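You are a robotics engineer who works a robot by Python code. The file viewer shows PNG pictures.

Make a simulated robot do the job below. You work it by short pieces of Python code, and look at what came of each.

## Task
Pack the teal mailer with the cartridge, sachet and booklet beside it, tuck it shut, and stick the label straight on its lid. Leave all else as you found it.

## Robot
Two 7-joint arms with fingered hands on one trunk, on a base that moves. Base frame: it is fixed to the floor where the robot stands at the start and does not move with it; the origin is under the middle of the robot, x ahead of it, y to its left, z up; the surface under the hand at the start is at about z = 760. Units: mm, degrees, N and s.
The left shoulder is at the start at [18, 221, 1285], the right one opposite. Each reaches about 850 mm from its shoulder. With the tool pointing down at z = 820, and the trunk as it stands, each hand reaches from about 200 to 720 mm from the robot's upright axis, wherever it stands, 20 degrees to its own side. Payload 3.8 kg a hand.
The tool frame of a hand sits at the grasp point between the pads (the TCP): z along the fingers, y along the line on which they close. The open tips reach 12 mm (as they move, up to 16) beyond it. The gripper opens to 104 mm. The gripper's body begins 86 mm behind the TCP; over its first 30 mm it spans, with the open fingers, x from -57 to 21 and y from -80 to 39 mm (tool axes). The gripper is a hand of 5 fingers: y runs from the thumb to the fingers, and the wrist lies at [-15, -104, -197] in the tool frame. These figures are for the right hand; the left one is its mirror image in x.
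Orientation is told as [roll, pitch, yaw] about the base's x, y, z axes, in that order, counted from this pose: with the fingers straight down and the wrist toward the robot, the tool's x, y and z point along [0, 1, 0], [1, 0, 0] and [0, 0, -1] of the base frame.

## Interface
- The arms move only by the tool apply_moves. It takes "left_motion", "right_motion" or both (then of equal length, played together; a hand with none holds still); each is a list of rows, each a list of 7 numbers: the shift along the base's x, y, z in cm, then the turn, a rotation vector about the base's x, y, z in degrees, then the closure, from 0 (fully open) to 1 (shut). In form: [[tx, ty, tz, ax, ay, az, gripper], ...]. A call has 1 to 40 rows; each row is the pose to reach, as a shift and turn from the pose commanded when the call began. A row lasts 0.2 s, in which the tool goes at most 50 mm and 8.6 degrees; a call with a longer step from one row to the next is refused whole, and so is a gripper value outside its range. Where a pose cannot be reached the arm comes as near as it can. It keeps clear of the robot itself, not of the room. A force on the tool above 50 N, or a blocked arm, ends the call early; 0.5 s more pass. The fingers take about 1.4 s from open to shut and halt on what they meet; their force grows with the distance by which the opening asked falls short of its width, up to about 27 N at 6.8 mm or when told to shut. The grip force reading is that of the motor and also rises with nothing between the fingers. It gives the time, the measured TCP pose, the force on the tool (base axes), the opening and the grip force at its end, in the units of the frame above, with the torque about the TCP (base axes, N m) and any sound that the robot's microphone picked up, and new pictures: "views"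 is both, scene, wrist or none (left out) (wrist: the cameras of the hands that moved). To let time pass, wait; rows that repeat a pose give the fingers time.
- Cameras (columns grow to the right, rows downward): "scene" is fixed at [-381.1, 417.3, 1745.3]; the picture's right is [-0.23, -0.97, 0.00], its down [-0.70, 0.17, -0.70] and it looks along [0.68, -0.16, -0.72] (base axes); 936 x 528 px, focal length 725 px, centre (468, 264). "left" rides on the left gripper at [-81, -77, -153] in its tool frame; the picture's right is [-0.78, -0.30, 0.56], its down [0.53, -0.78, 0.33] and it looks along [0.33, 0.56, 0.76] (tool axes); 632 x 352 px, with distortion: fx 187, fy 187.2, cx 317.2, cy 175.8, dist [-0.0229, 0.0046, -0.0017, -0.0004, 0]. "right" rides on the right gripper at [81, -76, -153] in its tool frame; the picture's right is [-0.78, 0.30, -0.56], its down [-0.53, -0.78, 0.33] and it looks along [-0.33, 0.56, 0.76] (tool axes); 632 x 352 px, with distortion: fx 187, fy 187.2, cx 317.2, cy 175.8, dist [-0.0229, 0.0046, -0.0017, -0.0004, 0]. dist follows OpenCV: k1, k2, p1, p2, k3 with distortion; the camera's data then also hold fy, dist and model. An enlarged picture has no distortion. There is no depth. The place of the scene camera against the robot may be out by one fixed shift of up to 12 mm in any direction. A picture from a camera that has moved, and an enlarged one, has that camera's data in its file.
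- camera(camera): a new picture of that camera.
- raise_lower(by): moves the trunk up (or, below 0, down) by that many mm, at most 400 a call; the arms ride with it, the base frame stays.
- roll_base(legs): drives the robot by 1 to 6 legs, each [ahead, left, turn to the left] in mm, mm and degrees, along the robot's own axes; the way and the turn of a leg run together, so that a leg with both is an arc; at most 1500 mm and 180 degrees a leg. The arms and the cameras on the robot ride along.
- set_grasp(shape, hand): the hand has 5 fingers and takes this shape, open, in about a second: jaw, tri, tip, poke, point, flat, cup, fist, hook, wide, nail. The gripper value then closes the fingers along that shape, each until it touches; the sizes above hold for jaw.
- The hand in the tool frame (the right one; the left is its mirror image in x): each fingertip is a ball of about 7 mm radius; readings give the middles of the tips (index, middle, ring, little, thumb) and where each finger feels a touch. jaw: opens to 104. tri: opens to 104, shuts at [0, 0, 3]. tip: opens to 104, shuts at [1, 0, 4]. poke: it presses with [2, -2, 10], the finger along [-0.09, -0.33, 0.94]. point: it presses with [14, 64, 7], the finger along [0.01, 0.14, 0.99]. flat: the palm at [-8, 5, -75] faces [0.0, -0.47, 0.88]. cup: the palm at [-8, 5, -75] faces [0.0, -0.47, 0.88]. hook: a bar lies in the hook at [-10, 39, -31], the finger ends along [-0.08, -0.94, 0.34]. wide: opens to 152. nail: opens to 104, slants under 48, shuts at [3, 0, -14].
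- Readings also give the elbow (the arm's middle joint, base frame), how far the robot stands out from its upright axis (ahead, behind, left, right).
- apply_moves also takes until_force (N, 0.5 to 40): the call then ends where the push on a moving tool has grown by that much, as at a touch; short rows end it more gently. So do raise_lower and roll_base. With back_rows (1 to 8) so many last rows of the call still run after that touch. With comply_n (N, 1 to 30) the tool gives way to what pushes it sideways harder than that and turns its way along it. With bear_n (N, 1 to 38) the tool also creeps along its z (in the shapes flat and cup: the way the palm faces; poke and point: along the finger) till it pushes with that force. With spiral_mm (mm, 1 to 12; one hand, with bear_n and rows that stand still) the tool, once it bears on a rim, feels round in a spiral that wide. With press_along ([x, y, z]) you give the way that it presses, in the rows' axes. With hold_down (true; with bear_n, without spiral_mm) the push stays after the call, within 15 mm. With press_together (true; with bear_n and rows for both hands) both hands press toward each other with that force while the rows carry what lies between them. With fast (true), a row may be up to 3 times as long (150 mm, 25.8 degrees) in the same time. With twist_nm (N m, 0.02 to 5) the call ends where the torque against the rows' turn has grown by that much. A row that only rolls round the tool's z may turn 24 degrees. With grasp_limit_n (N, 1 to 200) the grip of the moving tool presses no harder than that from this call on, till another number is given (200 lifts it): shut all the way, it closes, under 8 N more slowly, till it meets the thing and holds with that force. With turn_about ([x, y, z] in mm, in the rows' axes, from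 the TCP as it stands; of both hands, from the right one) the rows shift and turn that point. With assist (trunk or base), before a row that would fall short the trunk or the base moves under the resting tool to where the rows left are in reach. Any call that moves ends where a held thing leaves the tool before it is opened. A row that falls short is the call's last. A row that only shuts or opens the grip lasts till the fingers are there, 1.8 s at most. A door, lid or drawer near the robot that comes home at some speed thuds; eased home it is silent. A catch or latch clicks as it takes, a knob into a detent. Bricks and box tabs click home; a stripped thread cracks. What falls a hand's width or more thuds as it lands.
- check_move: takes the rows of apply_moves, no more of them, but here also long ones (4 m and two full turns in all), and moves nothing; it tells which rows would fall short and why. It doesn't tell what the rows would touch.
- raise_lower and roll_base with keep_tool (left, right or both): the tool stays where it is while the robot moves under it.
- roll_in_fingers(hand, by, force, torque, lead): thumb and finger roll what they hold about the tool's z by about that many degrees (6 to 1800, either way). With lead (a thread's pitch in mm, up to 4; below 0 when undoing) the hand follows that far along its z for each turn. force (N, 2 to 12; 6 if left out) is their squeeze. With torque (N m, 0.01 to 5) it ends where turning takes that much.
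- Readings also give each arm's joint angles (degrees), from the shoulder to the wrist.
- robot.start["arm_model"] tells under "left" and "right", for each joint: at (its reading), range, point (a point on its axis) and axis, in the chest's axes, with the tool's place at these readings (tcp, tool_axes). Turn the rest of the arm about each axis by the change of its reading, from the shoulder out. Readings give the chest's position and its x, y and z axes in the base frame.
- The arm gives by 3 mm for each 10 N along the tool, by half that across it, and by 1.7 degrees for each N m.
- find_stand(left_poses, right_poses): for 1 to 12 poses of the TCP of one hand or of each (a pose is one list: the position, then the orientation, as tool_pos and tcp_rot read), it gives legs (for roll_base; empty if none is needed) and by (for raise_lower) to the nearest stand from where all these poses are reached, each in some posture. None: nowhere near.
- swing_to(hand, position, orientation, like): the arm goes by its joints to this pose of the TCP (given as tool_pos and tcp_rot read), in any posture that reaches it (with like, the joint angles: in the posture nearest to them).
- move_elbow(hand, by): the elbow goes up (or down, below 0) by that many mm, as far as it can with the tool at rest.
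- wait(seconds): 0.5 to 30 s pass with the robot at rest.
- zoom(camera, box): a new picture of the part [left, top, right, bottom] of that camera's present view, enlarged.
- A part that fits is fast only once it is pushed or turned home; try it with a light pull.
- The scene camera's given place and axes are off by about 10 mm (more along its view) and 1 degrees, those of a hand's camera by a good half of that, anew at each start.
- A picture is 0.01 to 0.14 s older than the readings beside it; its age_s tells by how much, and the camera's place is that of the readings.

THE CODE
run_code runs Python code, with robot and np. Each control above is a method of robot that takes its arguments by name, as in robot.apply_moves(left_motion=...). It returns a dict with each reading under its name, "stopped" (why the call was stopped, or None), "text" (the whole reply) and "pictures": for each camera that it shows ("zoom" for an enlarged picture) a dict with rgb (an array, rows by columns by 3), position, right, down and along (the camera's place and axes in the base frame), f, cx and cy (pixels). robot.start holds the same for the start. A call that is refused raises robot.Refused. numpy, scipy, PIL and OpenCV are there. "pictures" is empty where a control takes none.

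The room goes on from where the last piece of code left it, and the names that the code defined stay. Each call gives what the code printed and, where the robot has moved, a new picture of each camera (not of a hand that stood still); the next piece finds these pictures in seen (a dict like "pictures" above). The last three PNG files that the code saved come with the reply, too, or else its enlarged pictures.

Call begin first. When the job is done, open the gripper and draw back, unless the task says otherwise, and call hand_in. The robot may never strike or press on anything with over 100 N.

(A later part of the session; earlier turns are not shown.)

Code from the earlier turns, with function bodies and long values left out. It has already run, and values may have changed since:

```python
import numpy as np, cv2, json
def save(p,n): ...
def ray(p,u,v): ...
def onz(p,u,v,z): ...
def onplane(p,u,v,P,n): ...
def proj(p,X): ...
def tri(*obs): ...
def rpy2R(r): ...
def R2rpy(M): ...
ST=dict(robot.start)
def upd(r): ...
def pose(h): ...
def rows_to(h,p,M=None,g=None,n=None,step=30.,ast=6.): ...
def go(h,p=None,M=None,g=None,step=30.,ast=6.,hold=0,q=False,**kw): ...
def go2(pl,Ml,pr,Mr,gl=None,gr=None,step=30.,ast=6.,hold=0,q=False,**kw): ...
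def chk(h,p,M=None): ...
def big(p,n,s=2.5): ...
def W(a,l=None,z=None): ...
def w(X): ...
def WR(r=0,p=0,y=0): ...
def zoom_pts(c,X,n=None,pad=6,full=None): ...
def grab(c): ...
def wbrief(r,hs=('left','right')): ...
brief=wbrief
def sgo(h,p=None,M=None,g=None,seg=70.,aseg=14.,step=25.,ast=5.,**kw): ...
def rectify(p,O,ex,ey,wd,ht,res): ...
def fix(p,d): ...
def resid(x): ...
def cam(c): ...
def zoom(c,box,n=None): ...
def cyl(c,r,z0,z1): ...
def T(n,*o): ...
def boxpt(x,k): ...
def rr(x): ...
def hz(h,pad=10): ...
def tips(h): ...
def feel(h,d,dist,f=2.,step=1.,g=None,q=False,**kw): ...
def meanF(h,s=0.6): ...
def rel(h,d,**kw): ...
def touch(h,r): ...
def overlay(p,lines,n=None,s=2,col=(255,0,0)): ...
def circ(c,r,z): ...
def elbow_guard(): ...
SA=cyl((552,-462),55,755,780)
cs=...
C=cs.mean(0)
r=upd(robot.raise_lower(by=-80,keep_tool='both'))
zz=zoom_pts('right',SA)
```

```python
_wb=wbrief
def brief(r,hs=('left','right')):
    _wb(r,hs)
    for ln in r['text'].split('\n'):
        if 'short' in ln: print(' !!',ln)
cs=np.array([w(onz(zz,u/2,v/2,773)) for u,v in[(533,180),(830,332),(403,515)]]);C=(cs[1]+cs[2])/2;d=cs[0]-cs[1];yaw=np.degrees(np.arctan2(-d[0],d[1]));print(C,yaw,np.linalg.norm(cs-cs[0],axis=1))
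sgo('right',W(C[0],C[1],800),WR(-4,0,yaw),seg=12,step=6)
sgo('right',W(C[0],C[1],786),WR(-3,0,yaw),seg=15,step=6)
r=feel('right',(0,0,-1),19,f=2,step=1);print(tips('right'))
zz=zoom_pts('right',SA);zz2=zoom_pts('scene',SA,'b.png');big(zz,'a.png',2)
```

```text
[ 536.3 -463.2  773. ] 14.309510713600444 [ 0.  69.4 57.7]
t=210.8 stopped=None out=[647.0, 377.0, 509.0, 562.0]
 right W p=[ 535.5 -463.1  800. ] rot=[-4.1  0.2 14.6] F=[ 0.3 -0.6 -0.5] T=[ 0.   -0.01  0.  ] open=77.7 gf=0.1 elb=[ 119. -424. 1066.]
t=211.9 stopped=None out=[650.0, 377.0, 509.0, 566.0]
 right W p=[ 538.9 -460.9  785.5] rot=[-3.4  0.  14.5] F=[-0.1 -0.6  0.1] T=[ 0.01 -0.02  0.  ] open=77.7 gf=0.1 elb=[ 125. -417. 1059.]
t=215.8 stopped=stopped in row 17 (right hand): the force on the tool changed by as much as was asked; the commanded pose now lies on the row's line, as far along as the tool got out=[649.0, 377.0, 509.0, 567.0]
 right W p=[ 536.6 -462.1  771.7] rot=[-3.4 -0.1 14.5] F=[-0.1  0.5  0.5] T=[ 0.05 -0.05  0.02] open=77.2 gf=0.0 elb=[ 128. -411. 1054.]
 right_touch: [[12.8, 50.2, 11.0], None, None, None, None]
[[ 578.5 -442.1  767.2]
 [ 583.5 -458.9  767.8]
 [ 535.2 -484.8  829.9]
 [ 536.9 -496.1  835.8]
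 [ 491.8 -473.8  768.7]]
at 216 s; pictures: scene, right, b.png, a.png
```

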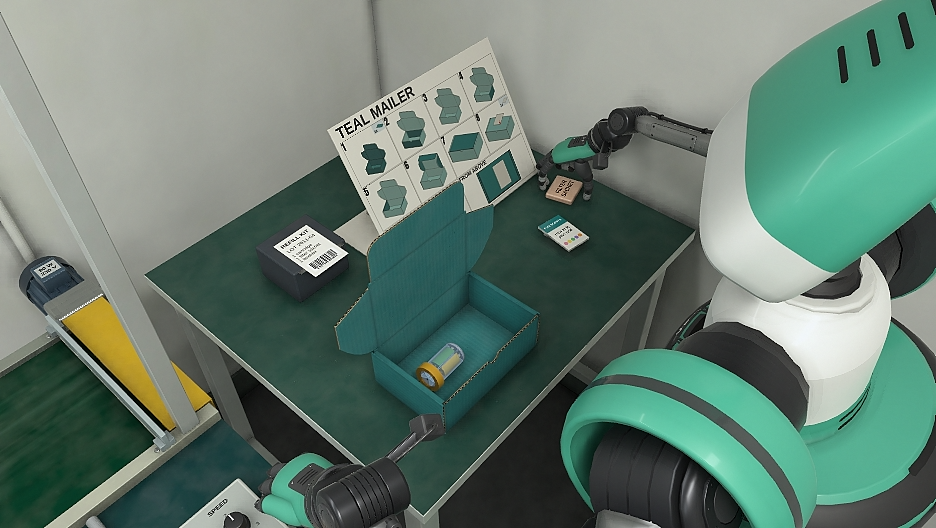

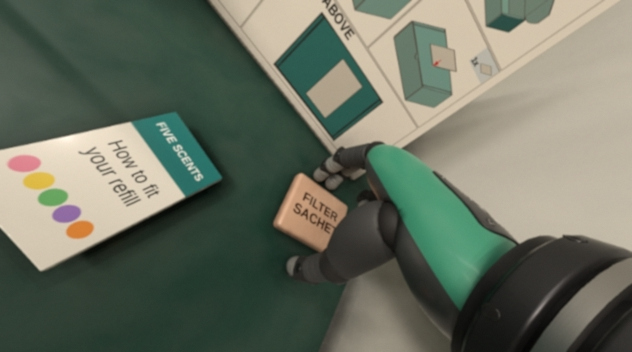

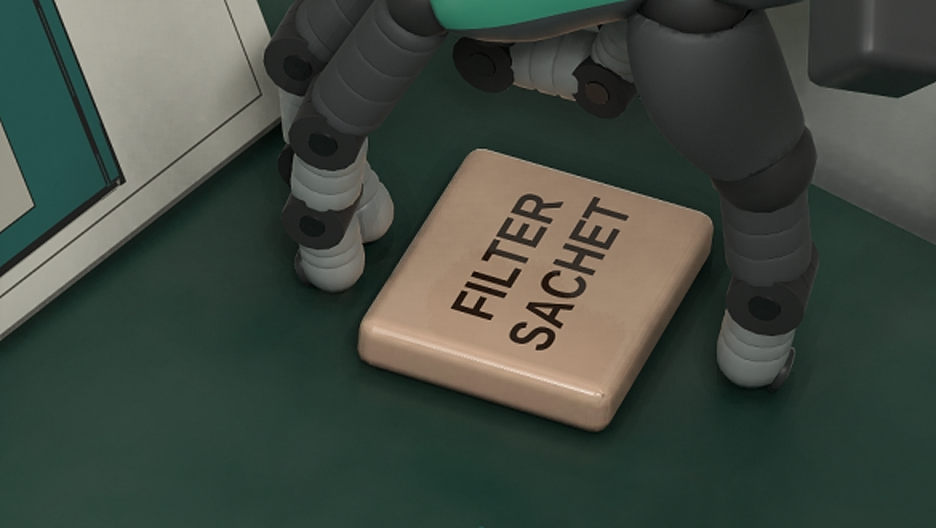

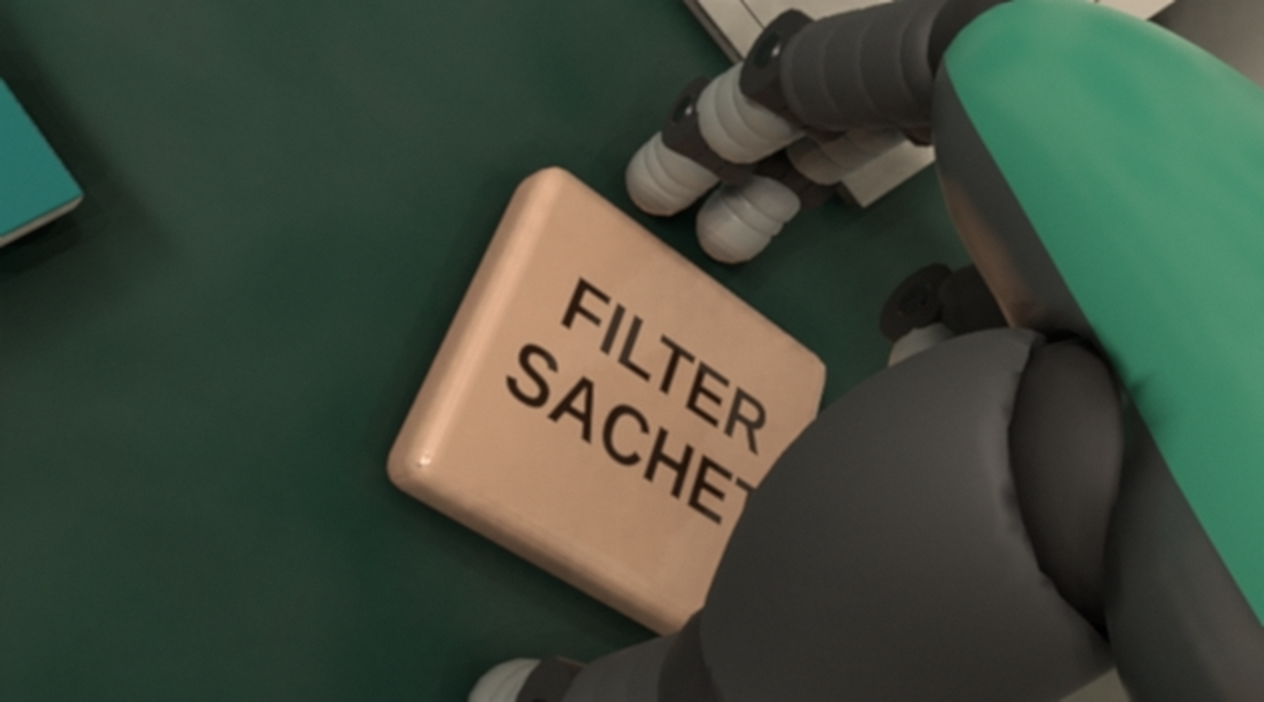

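```python
r=go('right',g=1,grasp_limit_n=10,hold=4);print(tips('right'))
rel('right',(0,2,12),step=4)
for i in range(2): brief(upd(robot.wait(seconds=2)),('right',))
zz=zoom_pts('right',SA);zz2=zoom_pts('scene',SA,'b.png');big(zz,'a.png',2)
```

```text
t=217.9 stopped=None out=[644.0, 377.0, 509.0, 567.0]
 right W p=[ 537.7 -461.6  772.1] rot=[-3.4 -0.1 14.5] F=[0.9 0.6 2.5] T=[ 0.03 -0.09 -0.03] open=52.5 gf=10.0 elb=[ 128. -411. 1054.]
 right_touch: [[9.7, 30.6, 6.4], [-7.9, 28.0, 5.3], None, None, [-0.4, -29.5, 2.4]]
[[ 568.  -445.6  768.1]
 [ 571.6 -462.   769. ]
 [ 536.3 -483.9  836.5]
 [ 538.6 -493.8  842.1]
 [ 503.6 -471.2  769. ]]
t=219.1 stopped=None out=[643.0, 377.0, 509.0, 564.0]
 right W p=[ 537.1 -460.4  784. ] rot=[-3.4  0.  14.5] F=[0.1 0.3 0. ] T=[-0.    0.03  0.01] open=51.9 gf=10.1 elb=[ 124. -418. 1058.]
 right_touch: [[8.4, 27.9, 4.3], [-8.1, 27.9, 4.0], None, None, [-0.7, -30.1, 3.2]]
t=221.1 stopped=None out=[643.0, 377.0, 509.0, 564.0]
 right W p=[ 537.2 -460.3  783.7] rot=[-3.4  0.  14.5] F=[0.7 0.1 0.2] T=[-0.03 -0.07  0.01] open=51.9 gf=10.0 elb=[ 123. -416. 1056.]
 right_touch: [[7.8, 28.0, 3.9], [-8.3, 28.2, 3.6], None, None, [0.6, -29.9, 3.4]]
t=223.1 stopped=None out=[643.0, 377.0, 509.0, 564.0]
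 right W p=[ 537.2 -460.3  783.7] rot=[-3.4  0.  14.5] F=[ 0.3 -0.1 -0.1] T=[0.01 0.01 0.  ] open=51.9 gf=10.1 elb=[ 123. -416. 1056.]
 right_touch: [[7.8, 27.7, 3.6], [-7.6, 27.5, 4.1], None, None, [-0.1, -29.2, 3.2]]
at 223 s; pictures: scene, right, b.png, a.png
```

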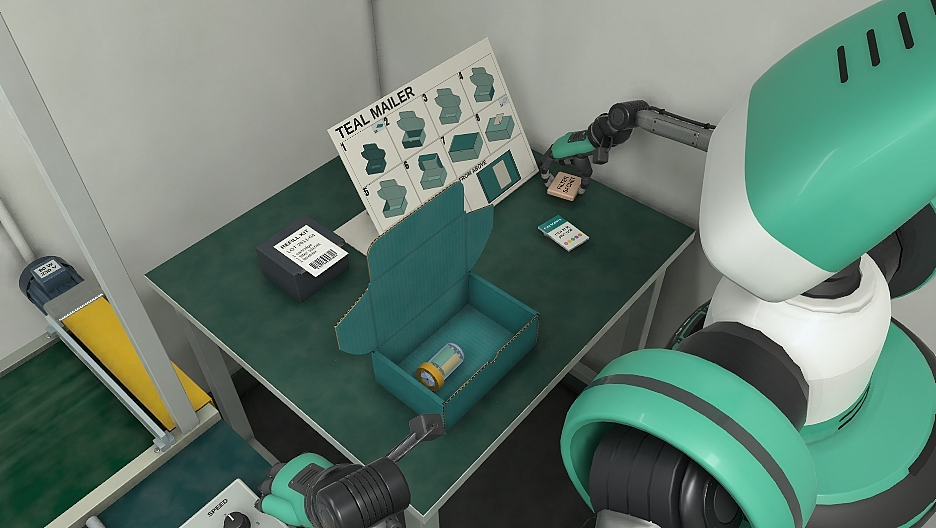

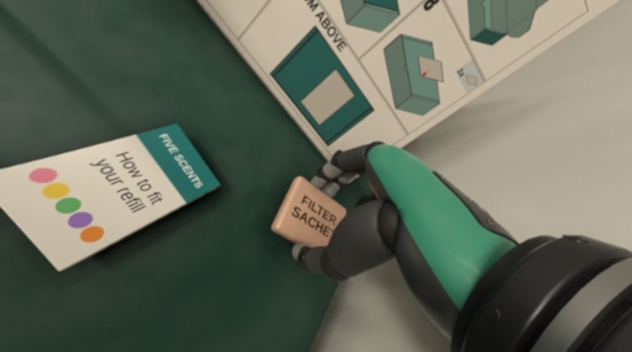

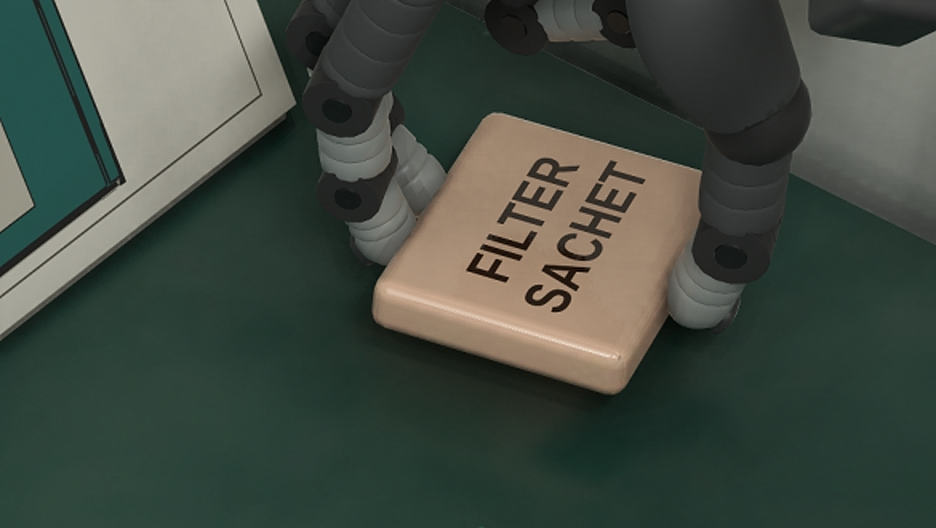

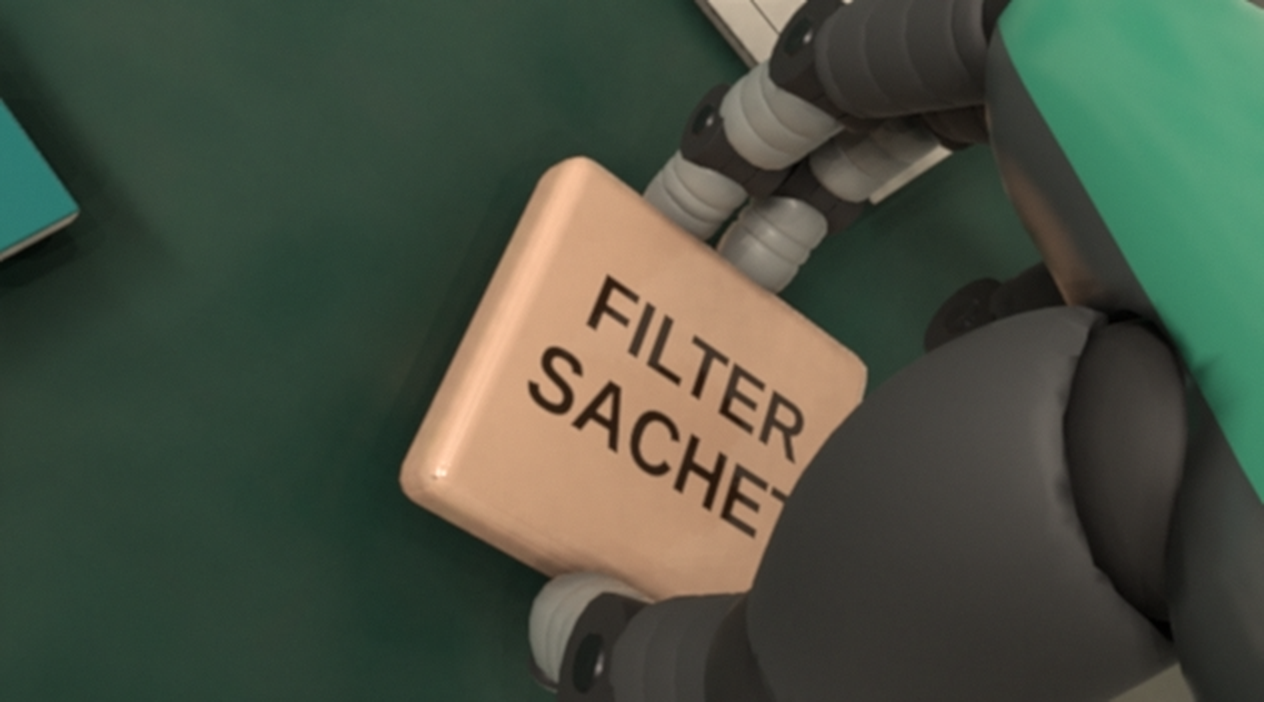

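```python
kw=dict(step=12,ast=3,seg=50,aseg=12)
sgo('right',W(520,-440,815),WR(-4,0,5),**kw)
sgo('right',W(470,-400,840),WR(-4,0,-10),**kw)
r=upd(robot.raise_lower(by=45));brief(r,('right',));elbow_guard()
r=upd(robot.raise_lower(by=50,keep_tool='right'));brief(r,('right',));elbow_guard()
kw=dict(step=14,ast=3.5,seg=90,aseg=25)
sgo('right',W(400,-230,885),WR(-3.4,0,-10),**kw)
sgo('right',W(405,-80,880),WR(-3.4,0,0),**kw)
sgo('right',W(424,-27,870),WR(-3.4,0,0),**kw)
go('right',W(426,-27,815),step=8,until_force=3)
zz2=zoom('scene',[320,200,560,440],'b.png')
```

```text
elbow lowered [  89.1 -422.1 1042.7]
t=224.3 stopped=None out=[625.0, 377.0, 509.0, 517.0]
 right W p=[ 519.7 -437.5  813.6] rot=[-3.6 -0.1  5.1] F=[ 0.  -0.6  0.9] T=[-0.01 -0.01 -0.02] open=51.7 gf=9.7 elb=[  89. -422. 1043.]
 right_touch: [[8.2, 28.3, 4.1], [-8.6, 27.9, 3.7], None, None, [0.1, -30.4, 2.4]]
  elbow lowered [  58.5 -416.8 1023. ]
t=228.2 stopped=None out=[572.0, 377.0, 509.0, 516.0]
 right W p=[ 470.3 -400.   839.8] rot=[ -3.8  -0.2 -10. ] F=[-0.8 -0.7 -0.3] T=[-0.02 -0.02  0.04] open=51.7 gf=10.1 elb=[  36. -420. 1018.]
 right_touch: [[9.0, 28.4, 3.4], [-7.0, 28.0, 3.8], None, None, [0.1, -30.1, 3.1]]
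t=229.4 stopped=None out=[573.0, 377.0, 487.0, 500.0]
 right W p=[ 470.2 -400.1  884.5] rot=[-3.7  0.  -9.9] F=[-0.   0.6  0.8] T=[-0.   -0.02 -0.01] open=51.7 gf=9.7 elb=[  39. -404. 1051.]
 right_touch: [[8.9, 28.1, 4.0], [-8.1, 27.5, 4.0], None, None, [-0.4, -30.2, 2.2]]
t=230.9 stopped=None out=[573.0, 377.0, 476.0, 484.0]
 right W p=[ 470.2 -400.2  884.6] rot=[-3.9  0.1 -9.9] F=[-0.1 -0.  -0.7] T=[-0.01 -0.01 -0.01] open=51.7 gf=9.8 elb=[  38. -389. 1090.]
 right_touch: [[9.1, 27.7, 4.2], [-7.5, 28.1, 4.0], None, None, [0.0, -30.1, 2.9]]
t=235.2 stopped=None out=[500.0, 377.0, 477.0, 441.0]
 right W p=[ 397.5 -229.2  883.4] rot=[ -3.2  -0.2 -10. ] F=[1.  0.3 0.8] T=[ 0.02 -0.04  0.  ] open=51.3 gf=9.9 elb=[  -8. -342. 1047.]
 right_touch: [[8.7, 27.6, 4.5], [-8.0, 27.9, 3.0], None, None, [-0.4, -29.5, 2.7]]
t=238.4 stopped=None out=[508.0, 377.0, 476.0, 365.0]
 right W p=[404.2 -81.  880.2] rot=[-3.6  0.1 -0.1] F=[ 0.2 -0.4  0.3] T=[-0.03  0.04  0.  ] open=51.5 gf=10.2 elb=[  34. -272. 1025.]
 right_touch: [[8.6, 28.1, 3.3], [-7.7, 28.3, 4.4], None, None, [0.1, -30.6, 2.9]]
t=239.8 stopped=None out=[526.0, 377.0, 476.0, 364.0]
 right W p=[422.2 -26.4 869.1] rot=[-3.3 -0.2  0.4] F=[ 0.4 -0.4 -0.1] T=[-0.02  0.02  0.  ] open=51.5 gf=9.4 elb=[  66. -238. 1027.]
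 right_touch: [[8.0, 28.2, 3.7], [-7.8, 27.9, 4.7], None, None, [0.8, -29.6, 3.7]]
t=242.4 stopped=None out=[531.0, 377.0, 476.0, 364.0]
 right W p=[427.2 -27.  815.5] rot=[-3.3 -0.2  0.5] F=[-0.1 -0.2  0.4] T=[-0.02  0.01 -0.02] open=51.5 gf=10.1 elb=[  70. -245. 1027.]
 right_touch: [[9.6, 28.3, 3.7], [-7.9, 27.0, 3.7], None, None, [0.2, -30.1, 3.1]]
at 242 s; pictures: scene, right, left, b.png
```

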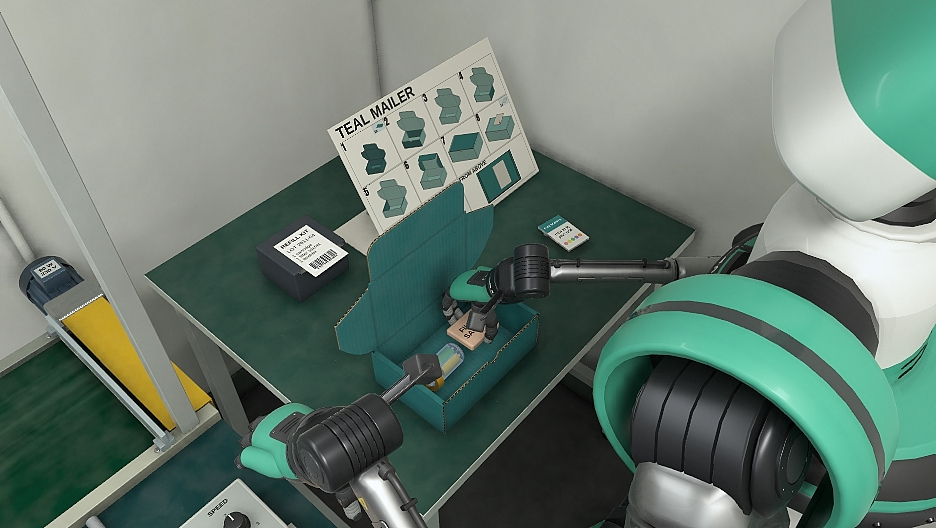

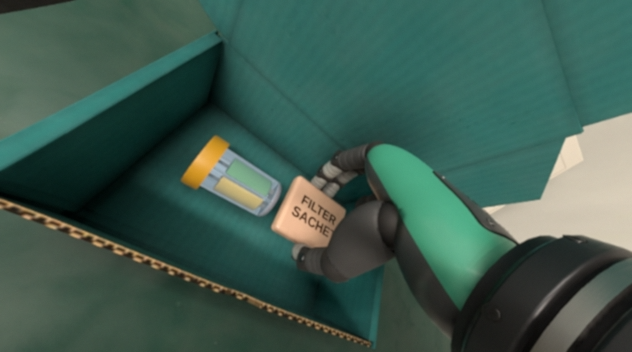

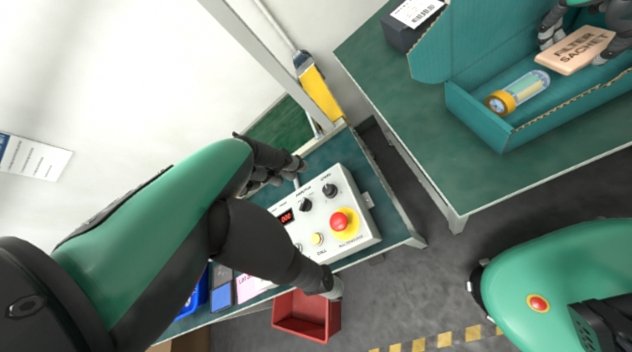

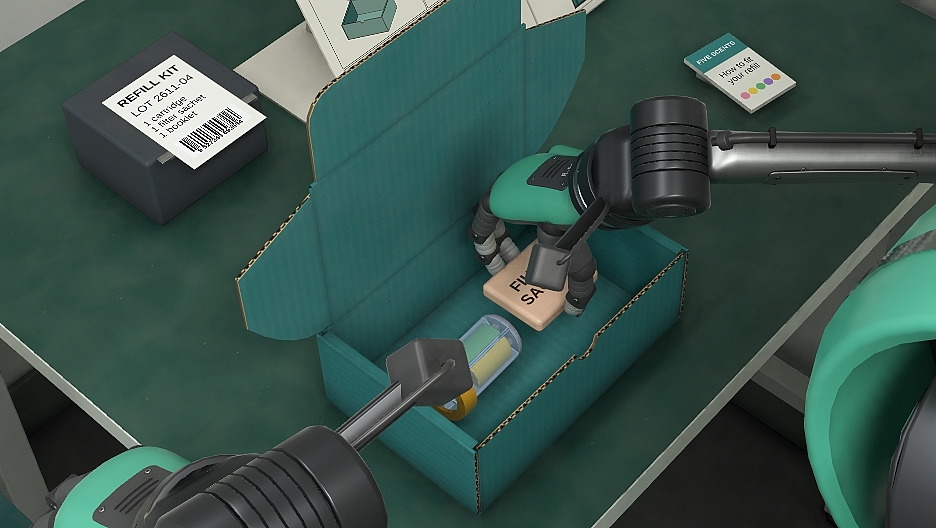

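```python
go('right',W(427,-28,795),step=6,until_force=3)
r=feel('right',(0,0,-1),24,f=2,step=1.2)
if r['stopped'] and pose('right')[0][2]<779:
    rel('right',(0,0,0.7),q=True)
    go('right',g=0.36,hold=2)
    rel('right',(-6,0,110),step=12)
    zz2=zoom('scene',[320,200,560,440],'b.png')
    sgo('right',W(400,-220,890),WR(0,0,-5),seg=100)
    sgo('right',W(455,-345,850),WR(0,0,-11),g=0)
    BK=cyl((465,-352),60,755,785)
    zz=zoom_pts('right',BK);zz2=zoom_pts('scene',BK,'c.png');big(zz,'a.png',2)
```

```text
t=243.6 stopped=None out=[531.0, 377.0, 476.0, 364.0]
 right W p=[429.1 -28.2 793.4] rot=[-3.3 -0.2  0.5] F=[0.5 0.4 0.3] T=[-0.02  0.01 -0.02] open=52.2 gf=10.2 elb=[  69. -240. 1026.]
 right_touch: [[9.6, 27.6, 4.3], [-8.7, 27.6, 3.7], None, None, [0.0, -29.7, 3.4]]
t=247.8 stopped=stopped in row 18 (right hand): the force on the tool changed by as much as was asked; the commanded pose now lies on the row's line, as far along as the tool got out=[531.0, 377.0, 476.0, 364.0]
 right W p=[428.4 -27.9 775.2] rot=[-3.2 -0.2  0.5] F=[-1.   0.9  1.5] T=[0.03 0.01 0.05] open=52.3 gf=10.3 elb=[  66. -233. 1024.]
 right_touch: [[8.3, 29.0, 4.6], [-8.4, 27.9, 3.9], None, None, [-0.2, -29.7, 3.2]]
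t=250.4 stopped=None out=[534.0, 377.0, 476.0, 364.0]
 right W p=[427.5 -27.2 776.7] rot=[-3.3 -0.2  0.5] F=[-0.2  0.   0.5] T=[ 0.03 -0.03  0.  ] open=68.9 gf=0.0 elb=[  69. -238. 1029.]
t=252.8 stopped=None out=[528.0, 377.0, 476.0, 364.0]
 right W p=[420.2 -28.  886.1] rot=[-3.2 -0.3  0.5] F=[-0.2  0.6  0.2] T=[ 0.02 -0.    0.01] open=68.9 gf=0.0 elb=[  76. -256. 1035.]
t=255.5 stopped=None out=[507.0, 377.0, 476.0, 483.0]
 right W p=[ 401.4 -222.7  887.7] rot=[ 0.  -0.5 -4.9] F=[-0.1 -0.3  0.3] T=[-0.    0.03  0.02] open=68.9 gf=0.0 elb=[  -1. -379. 1073.]
t=257.7 stopped=None out=[570.0, 377.0, 476.0, 487.0]
 right W p=[ 458.1 -342.9  851.6] rot=[  0.    0.  -11.1] F=[ 0.1 -0.7  0.2] T=[-0.02 -0.04  0.  ] open=102.9 gf=0.1 elb=[  30. -389. 1088.]
at 258 s; pictures: scene, right, b.png, c.png, a.png
```

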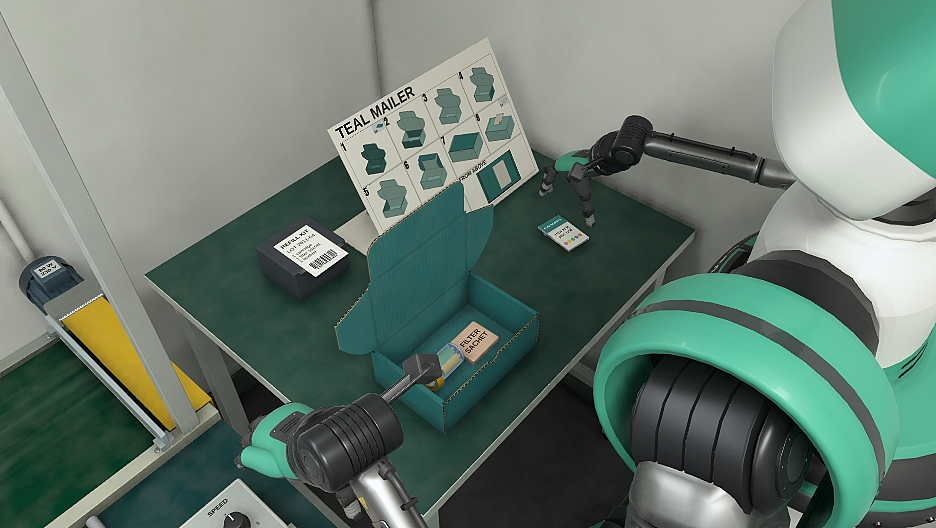

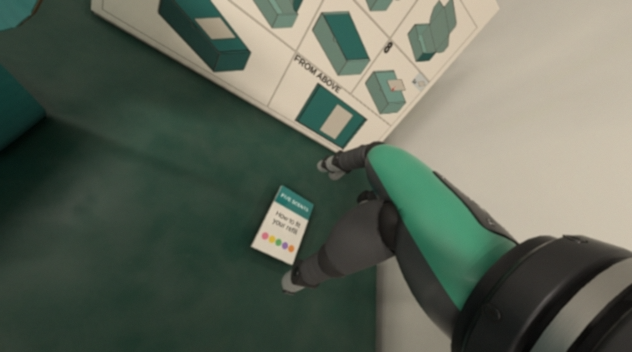

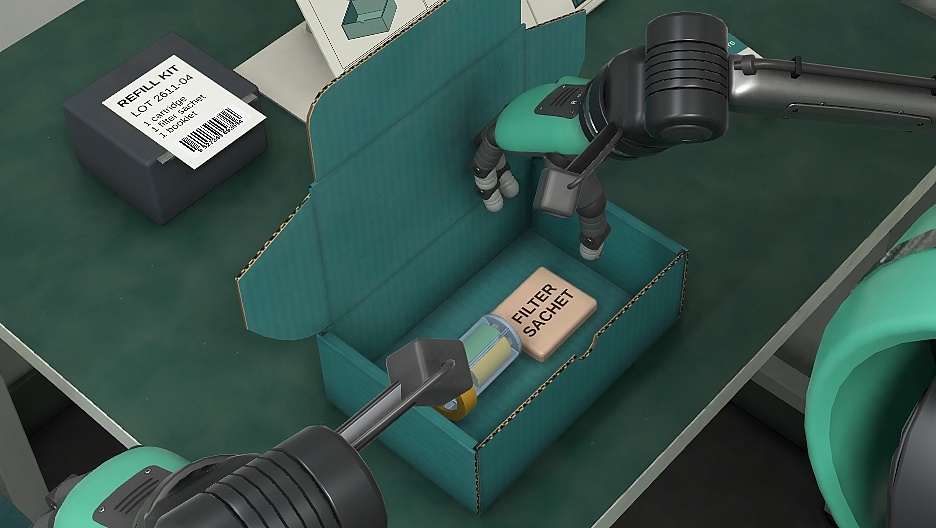

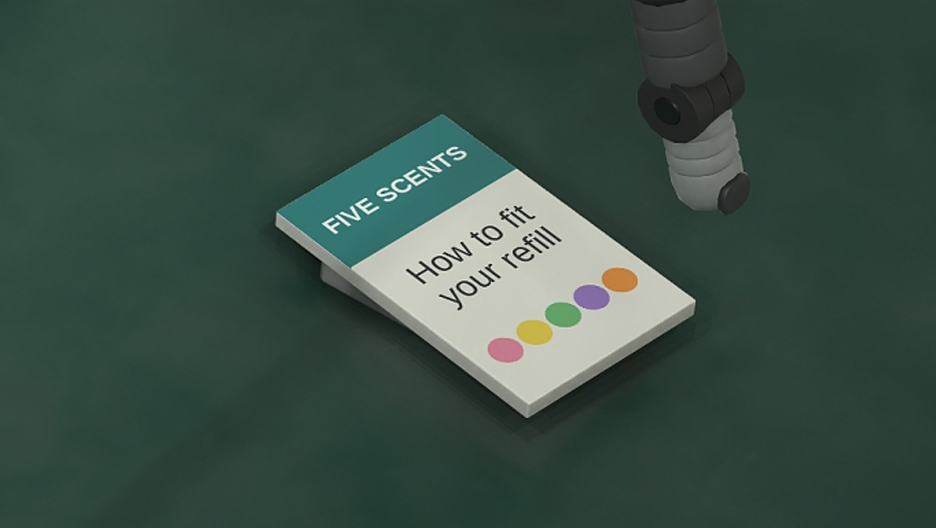

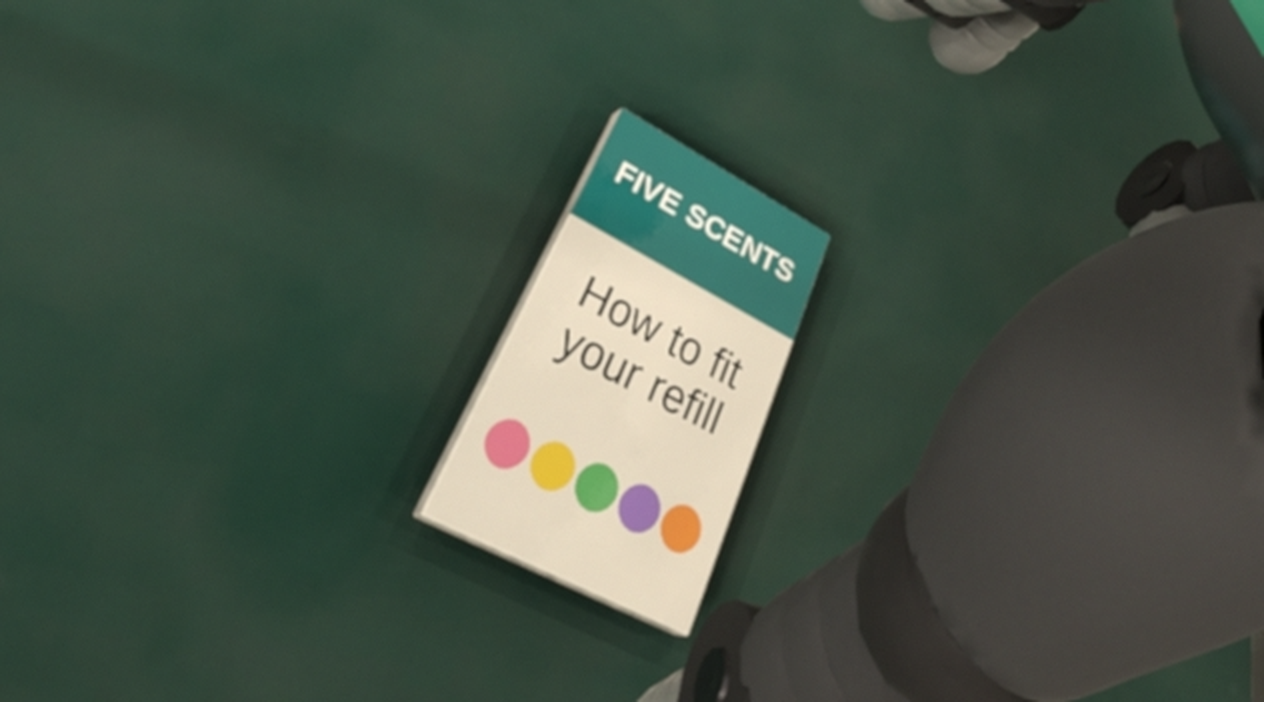

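```python
hc=[(624,107),(831,236),(688,632),(423,512)];scn=[(276,211),(443,114),(696,299),(528,403)]
for h_,s_ in zip(hc,scn): T('c',(zz,h_[0]/2,h_[1]/2),(zz2,*s_))
cs=np.array([w(onz(zz,u/2,v/2,776.5)) for u,v in hc]);C=cs.mean(0);d=cs[0]+cs[1]-cs[2]-cs[3];yaw=np.degrees(np.arctan2(d[1],d[0]));print(C,yaw,np.linalg.norm(cs-np.roll(cs,1,0),axis=1))
sgo('right',W(C[0],C[1],800),WR(0,0,yaw),seg=30,step=10)
zz=zoom_pts('right',BK);zz2=zoom_pts('scene',BK,'c.png');print(tips('right'))
overlay(zz,[np.vstack([cs,cs[:1]])]+[[(t[0],t[1],776.5)] for t in tips('right')[[0,1,4]]],'a.png')
```

```text
c [ 507.1 -328.5  777.4] [0.2, 0.2]
c [ 497.3 -384.4  775.2] [0.0, 0.0]
c [ 412.2 -365.1  778.9] [0.1, 0.1]
c [ 422.8 -311.1  779.1] [0.3, 0.3]
[ 459.9 -347.7  776.5] -11.357594198714247 [86.6 56.  86.2 55.5]
t=259.8 stopped=None out=[570.0, 377.0, 476.0, 469.0]
 right W p=[ 459.4 -348.8  797.9] rot=[ -0.1   0.  -11.1] F=[0.7 1.  0.7] T=[-0.01 -0.01  0.  ] open=102.9 gf=0.1 elb=[  33. -375. 1076.]
[[ 517.3 -351.7  795.3]
 [ 515.2 -369.1  794.1]
 [ 448.1 -372.3  853.7]
 [ 443.  -382.9  859.9]
 [ 401.3 -336.8  796.1]]
at 260 s; pictures: scene, right, c.png, a.png
```

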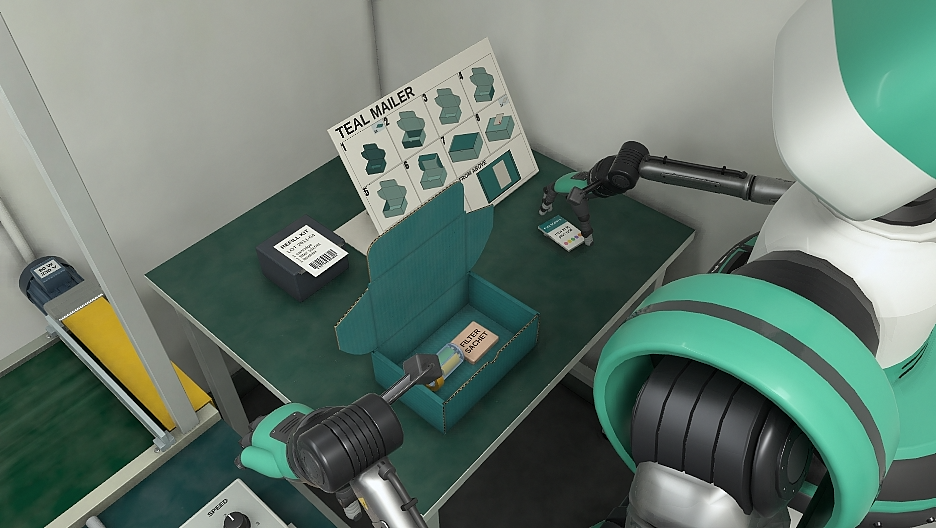

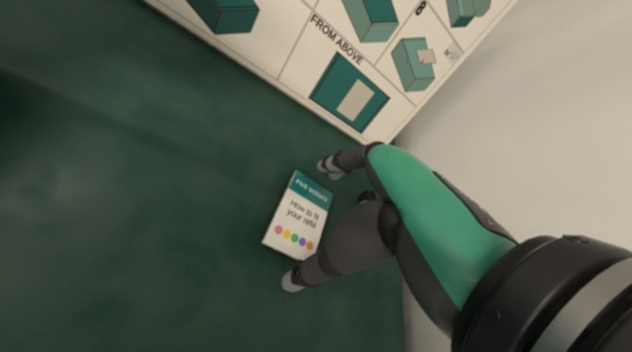

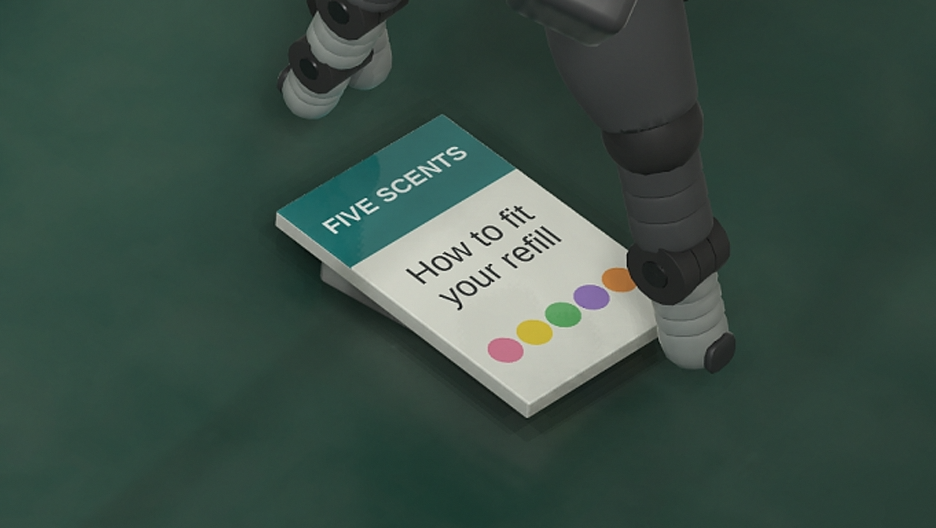

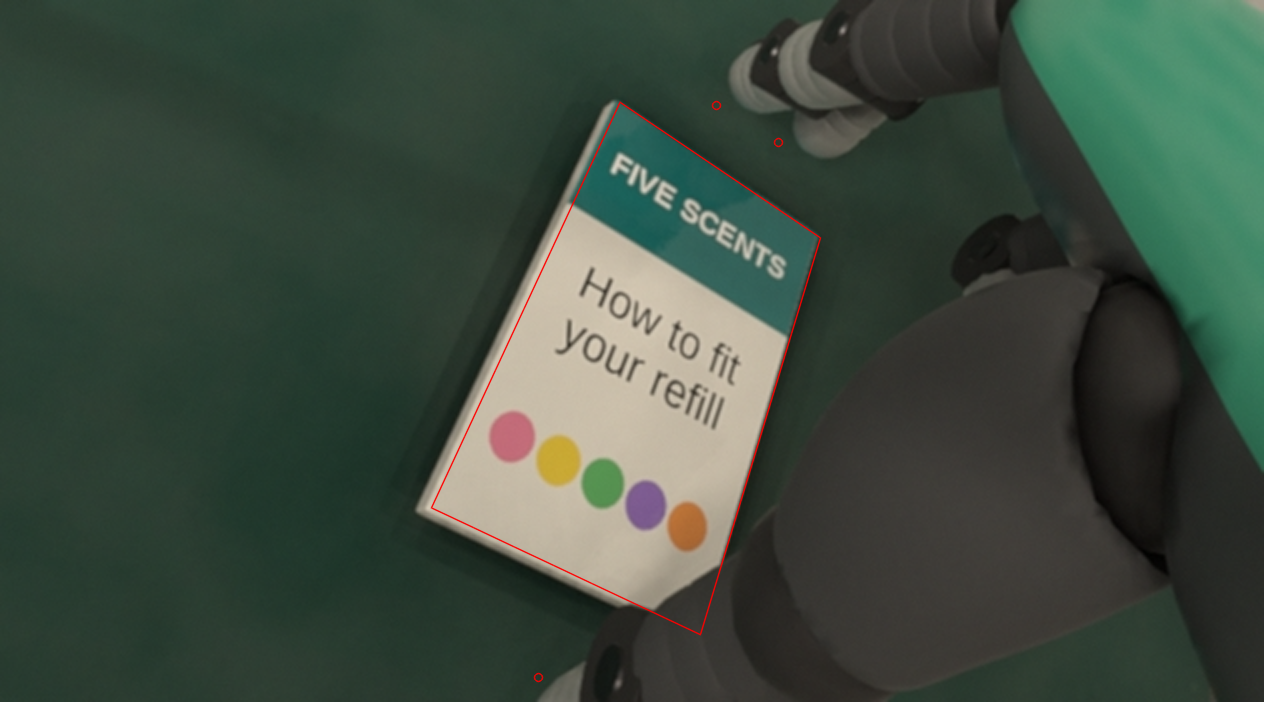

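```python
r=go('right',W(C[0]+2,C[1]-0.5,776),step=3,until_force=2.5);print(tips('right'))
assert not r['stopped']
r=go('right',g=1,grasp_limit_n=7,hold=4);print(tips('right'))
zz2=zoom_pts('scene',BK,'c.png')
rel('right',(0,0,12),step=4)
for i in range(2): brief(upd(robot.wait(seconds=2)),('right',))
zz=zoom_pts('right',BK);zz2=zoom_pts('scene',BK,'b.png');big(zz,'a.png',2)
```

```text
t=261.7 stopped=None out=[573.0, 377.0, 476.0, 458.0]
 right W p=[ 460.4 -349.6  775.3] rot=[ -0.1   0.  -11.1] F=[-0.2  0.1 -0.4] T=[ 0.   -0.01  0.04] open=102.9 gf=0.0 elb=[  42. -364. 1071.]
[[ 518.4 -352.5  772.7]
 [ 516.3 -369.9  771.5]
 [ 449.1 -373.   831.1]
 [ 444.1 -383.7  837.3]
 [ 402.4 -337.6  773.5]]
t=263.9 stopped=None out=[570.0, 377.0, 476.0, 458.0]
 right W p=[ 460.7 -349.6  775.2] rot=[ -0.1   0.  -11.2] F=[-1.  -0.   0.2] T=[ 0.01  0.01 -0.04] open=79.4 gf=7.0 elb=[  42. -364. 1071.]
 right_touch: [[8.6, 41.6, 2.5], [-9.1, 41.6, 3.5], None, None, [-0.1, -42.8, 2.7]]
[[ 509.3 -350.3  770.8]
 [ 505.  -367.1  770.8]
 [ 449.  -372.5  839.9]
 [ 446.1 -383.2  844.1]
 [ 414.2 -339.9  772.4]]
t=265.0 stopped=None out=[568.0, 377.0, 476.0, 464.0]
 right W p=[ 459.6 -349.1  789.4] rot=[ -0.1  -0.1 -11.2] F=[ 0.  -0.1 -0.2] T=[-0.02  0.    0.01] open=79.7 gf=7.4 elb=[  35. -369. 1075.]
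 right_touch: [[9.0, 41.9, 4.6], [-9.5, 41.9, 4.2], None, None, [0.2, -42.9, 2.9]]
t=267.0 stopped=None out=[568.0, 377.0, 476.0, 464.0]
 right W p=[ 459.5 -349.2  788.9] rot=[ -0.1   0.  -11.2] F=[-0.3  0.4  0. ] T=[0.01 0.04 0.03] open=79.7 gf=7.3 elb=[  36. -371. 1074.]
 right_touch: [[9.4, 42.5, 4.5], [-8.8, 42.4, 3.4], None, None, [-0.9, -43.3, 2.7]]
t=269.0 stopped=None out=[568.0, 377.0, 476.0, 464.0]
 right W p=[ 459.5 -349.2  788.9] rot=[ -0.1   0.  -11.2] F=[-0.6  0.1  0.2] T=[-0.02 -0.01  0.01] open=78.9 gf=6.9 elb=[  36. -371. 1074.]
 right_touch: [[9.5, 41.9, 3.6], [-9.0, 41.4, 3.5], None, None, [-1.2, -42.8, 0.7]]
at 269 s; pictures: scene, right, c.png, b.png, a.png
```

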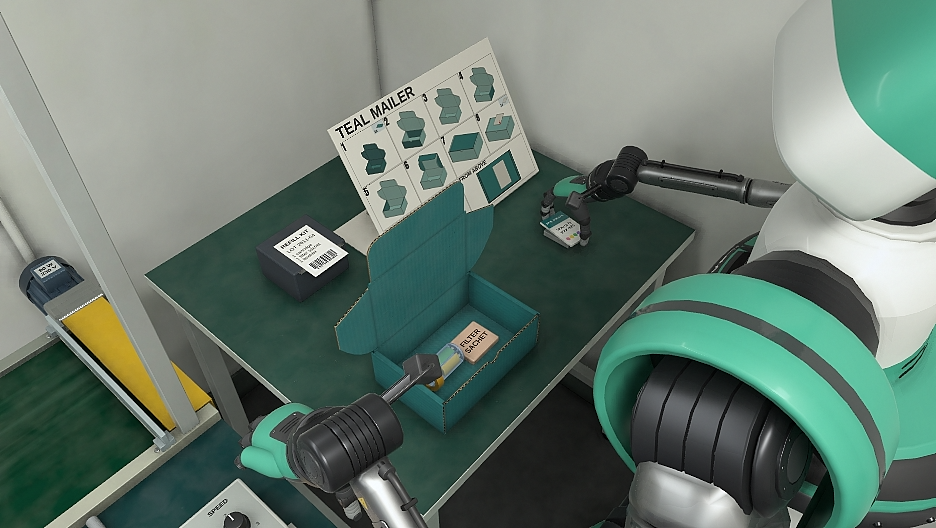

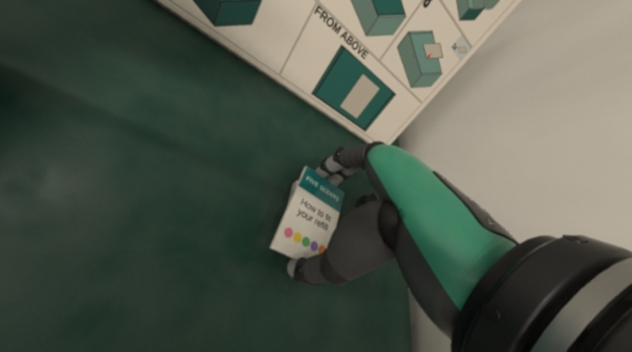

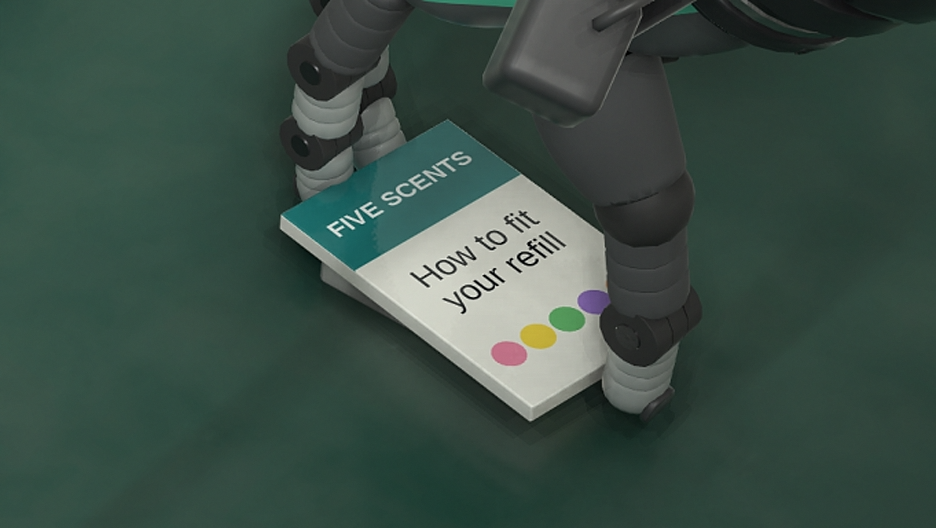

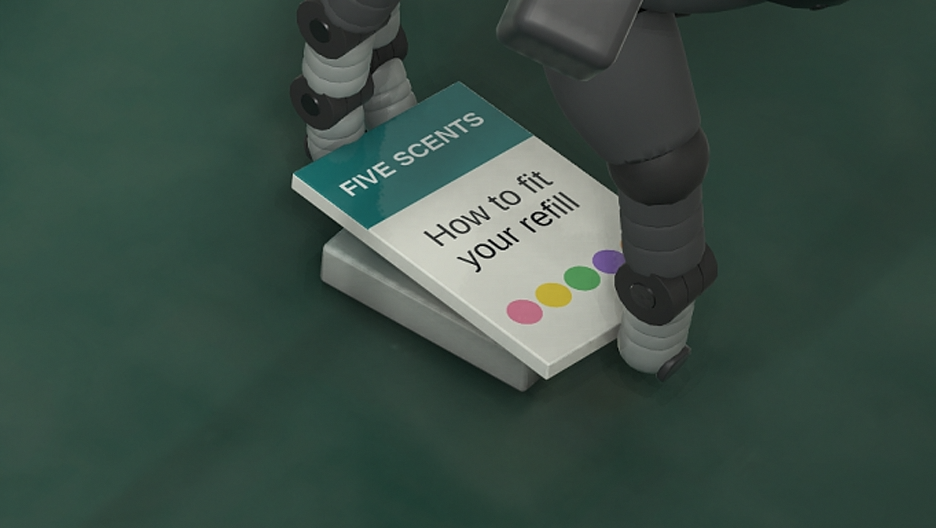

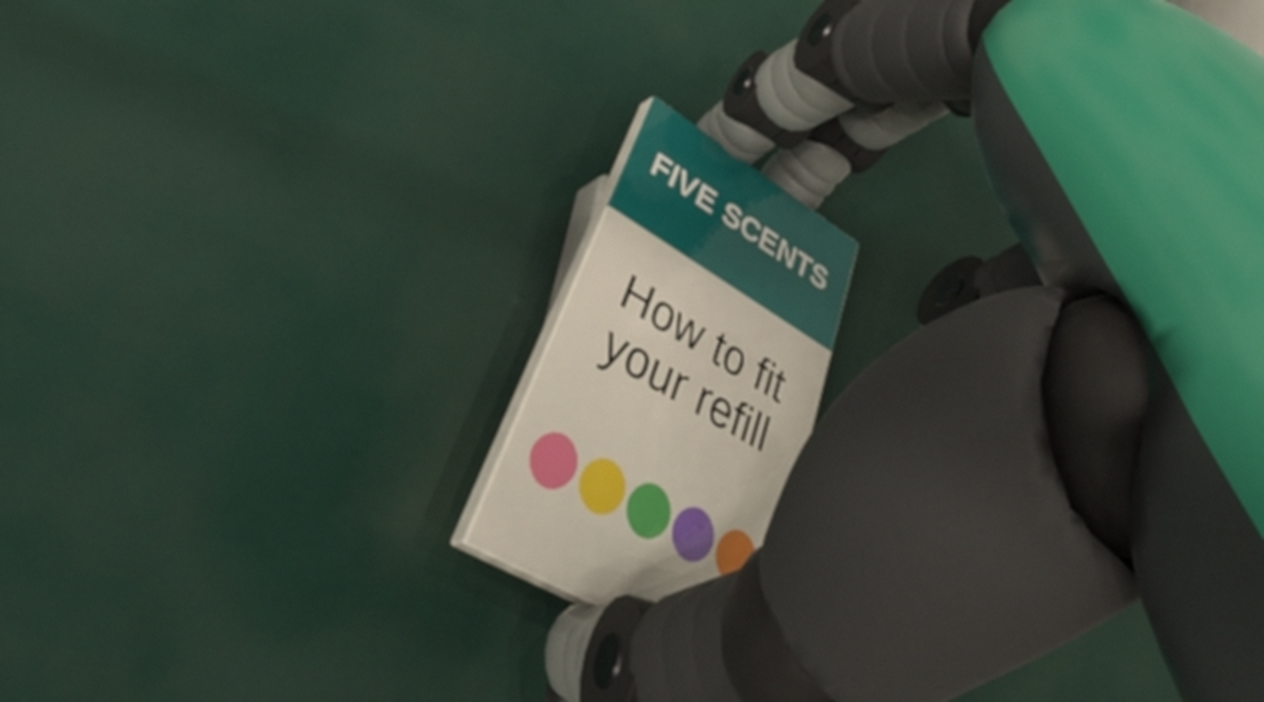

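```python
kw=dict(step=12,ast=3,seg=70,aseg=12)
sgo('right',W(440,-330,840),WR(0,0,-11),**kw)
sgo('right',W(395,-220,880),WR(0,0,-8),**kw)
sgo('right',W(400,-90,880),WR(0,0,-2),**kw)
sgo('right',W(417,-24,865),WR(0,0,0),**kw)
r=go('right',W(419,-24,802),step=6,until_force=2.5)
zz2=zoom('scene',[320,200,560,440],'b.png')
```

```text
t=270.7 stopped=None out=[549.0, 377.0, 476.0, 488.0]
 right W p=[ 439.4 -327.6  839.2] rot=[ -0.1   0.  -11.2] F=[-0.4  0.5 -0.3] T=[ 0.   -0.03  0.01] open=79.2 gf=6.6 elb=[  17. -389. 1086.]
 right_touch: [[8.3, 42.6, 2.9], [-9.4, 42.7, 4.5], None, None, [0.6, -43.3, 0.6]]
t=273.8 stopped=None out=[505.0, 377.0, 476.0, 474.0]
 right W p=[ 395.8 -220.   881.1] rot=[ 0.1  0.1 -7.8] F=[-0.9  0.  -0.2] T=[ 0.02  0.03 -0.02] open=79.3 gf=7.0 elb=[  -5. -372. 1067.]
 right_touch: [[8.7, 41.8, 3.7], [-8.7, 41.6, 3.8], None, None, [-0.1, -42.6, 1.3]]
t=277.2 stopped=None out=[507.0, 377.0, 476.0, 400.0]
 right W p=[396.3 -90.5 877.1] rot=[-0.1  0.2 -2.1] F=[-0.1  0.5 -0.5] T=[-0.   -0.02  0.01] open=79.3 gf=6.9 elb=[  33. -304. 1041.]
 right_touch: [[8.5, 41.5, 3.3], [-8.5, 42.1, 3.8], None, None, [-1.2, -43.4, 1.6]]
t=279.2 stopped=None out=[528.0, 377.0, 476.0, 364.0]
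 right W p=[417.2 -23.8 865.6] rot=[ 0.  -0.1 -0.1] F=[0.4 0.3 0.3] T=[ 0.03  0.   -0.01] open=78.6 gf=6.9 elb=[  65. -250. 1028.]
 right_touch: [[8.0, 41.8, 3.4], [-8.5, 42.2, 3.3], None, None, [-0.2, -43.5, 1.2]]
t=282.3 stopped=None out=[530.0, 377.0, 476.0, 364.0]
 right W p=[421.5 -28.4 802.4] rot=[ 0.1 -0.2 -0.1] F=[ 0.6  0.8 -0.5] T=[0.01 0.04 0.03] open=79.1 gf=7.5 elb=[  61. -251. 1028.]
 right_touch: [[9.1, 41.8, 2.9], [-9.2, 41.8, 3.5], None, None, [0.1, -42.0, 0.7]]
at 282 s; pictures: scene, right, b.png
```

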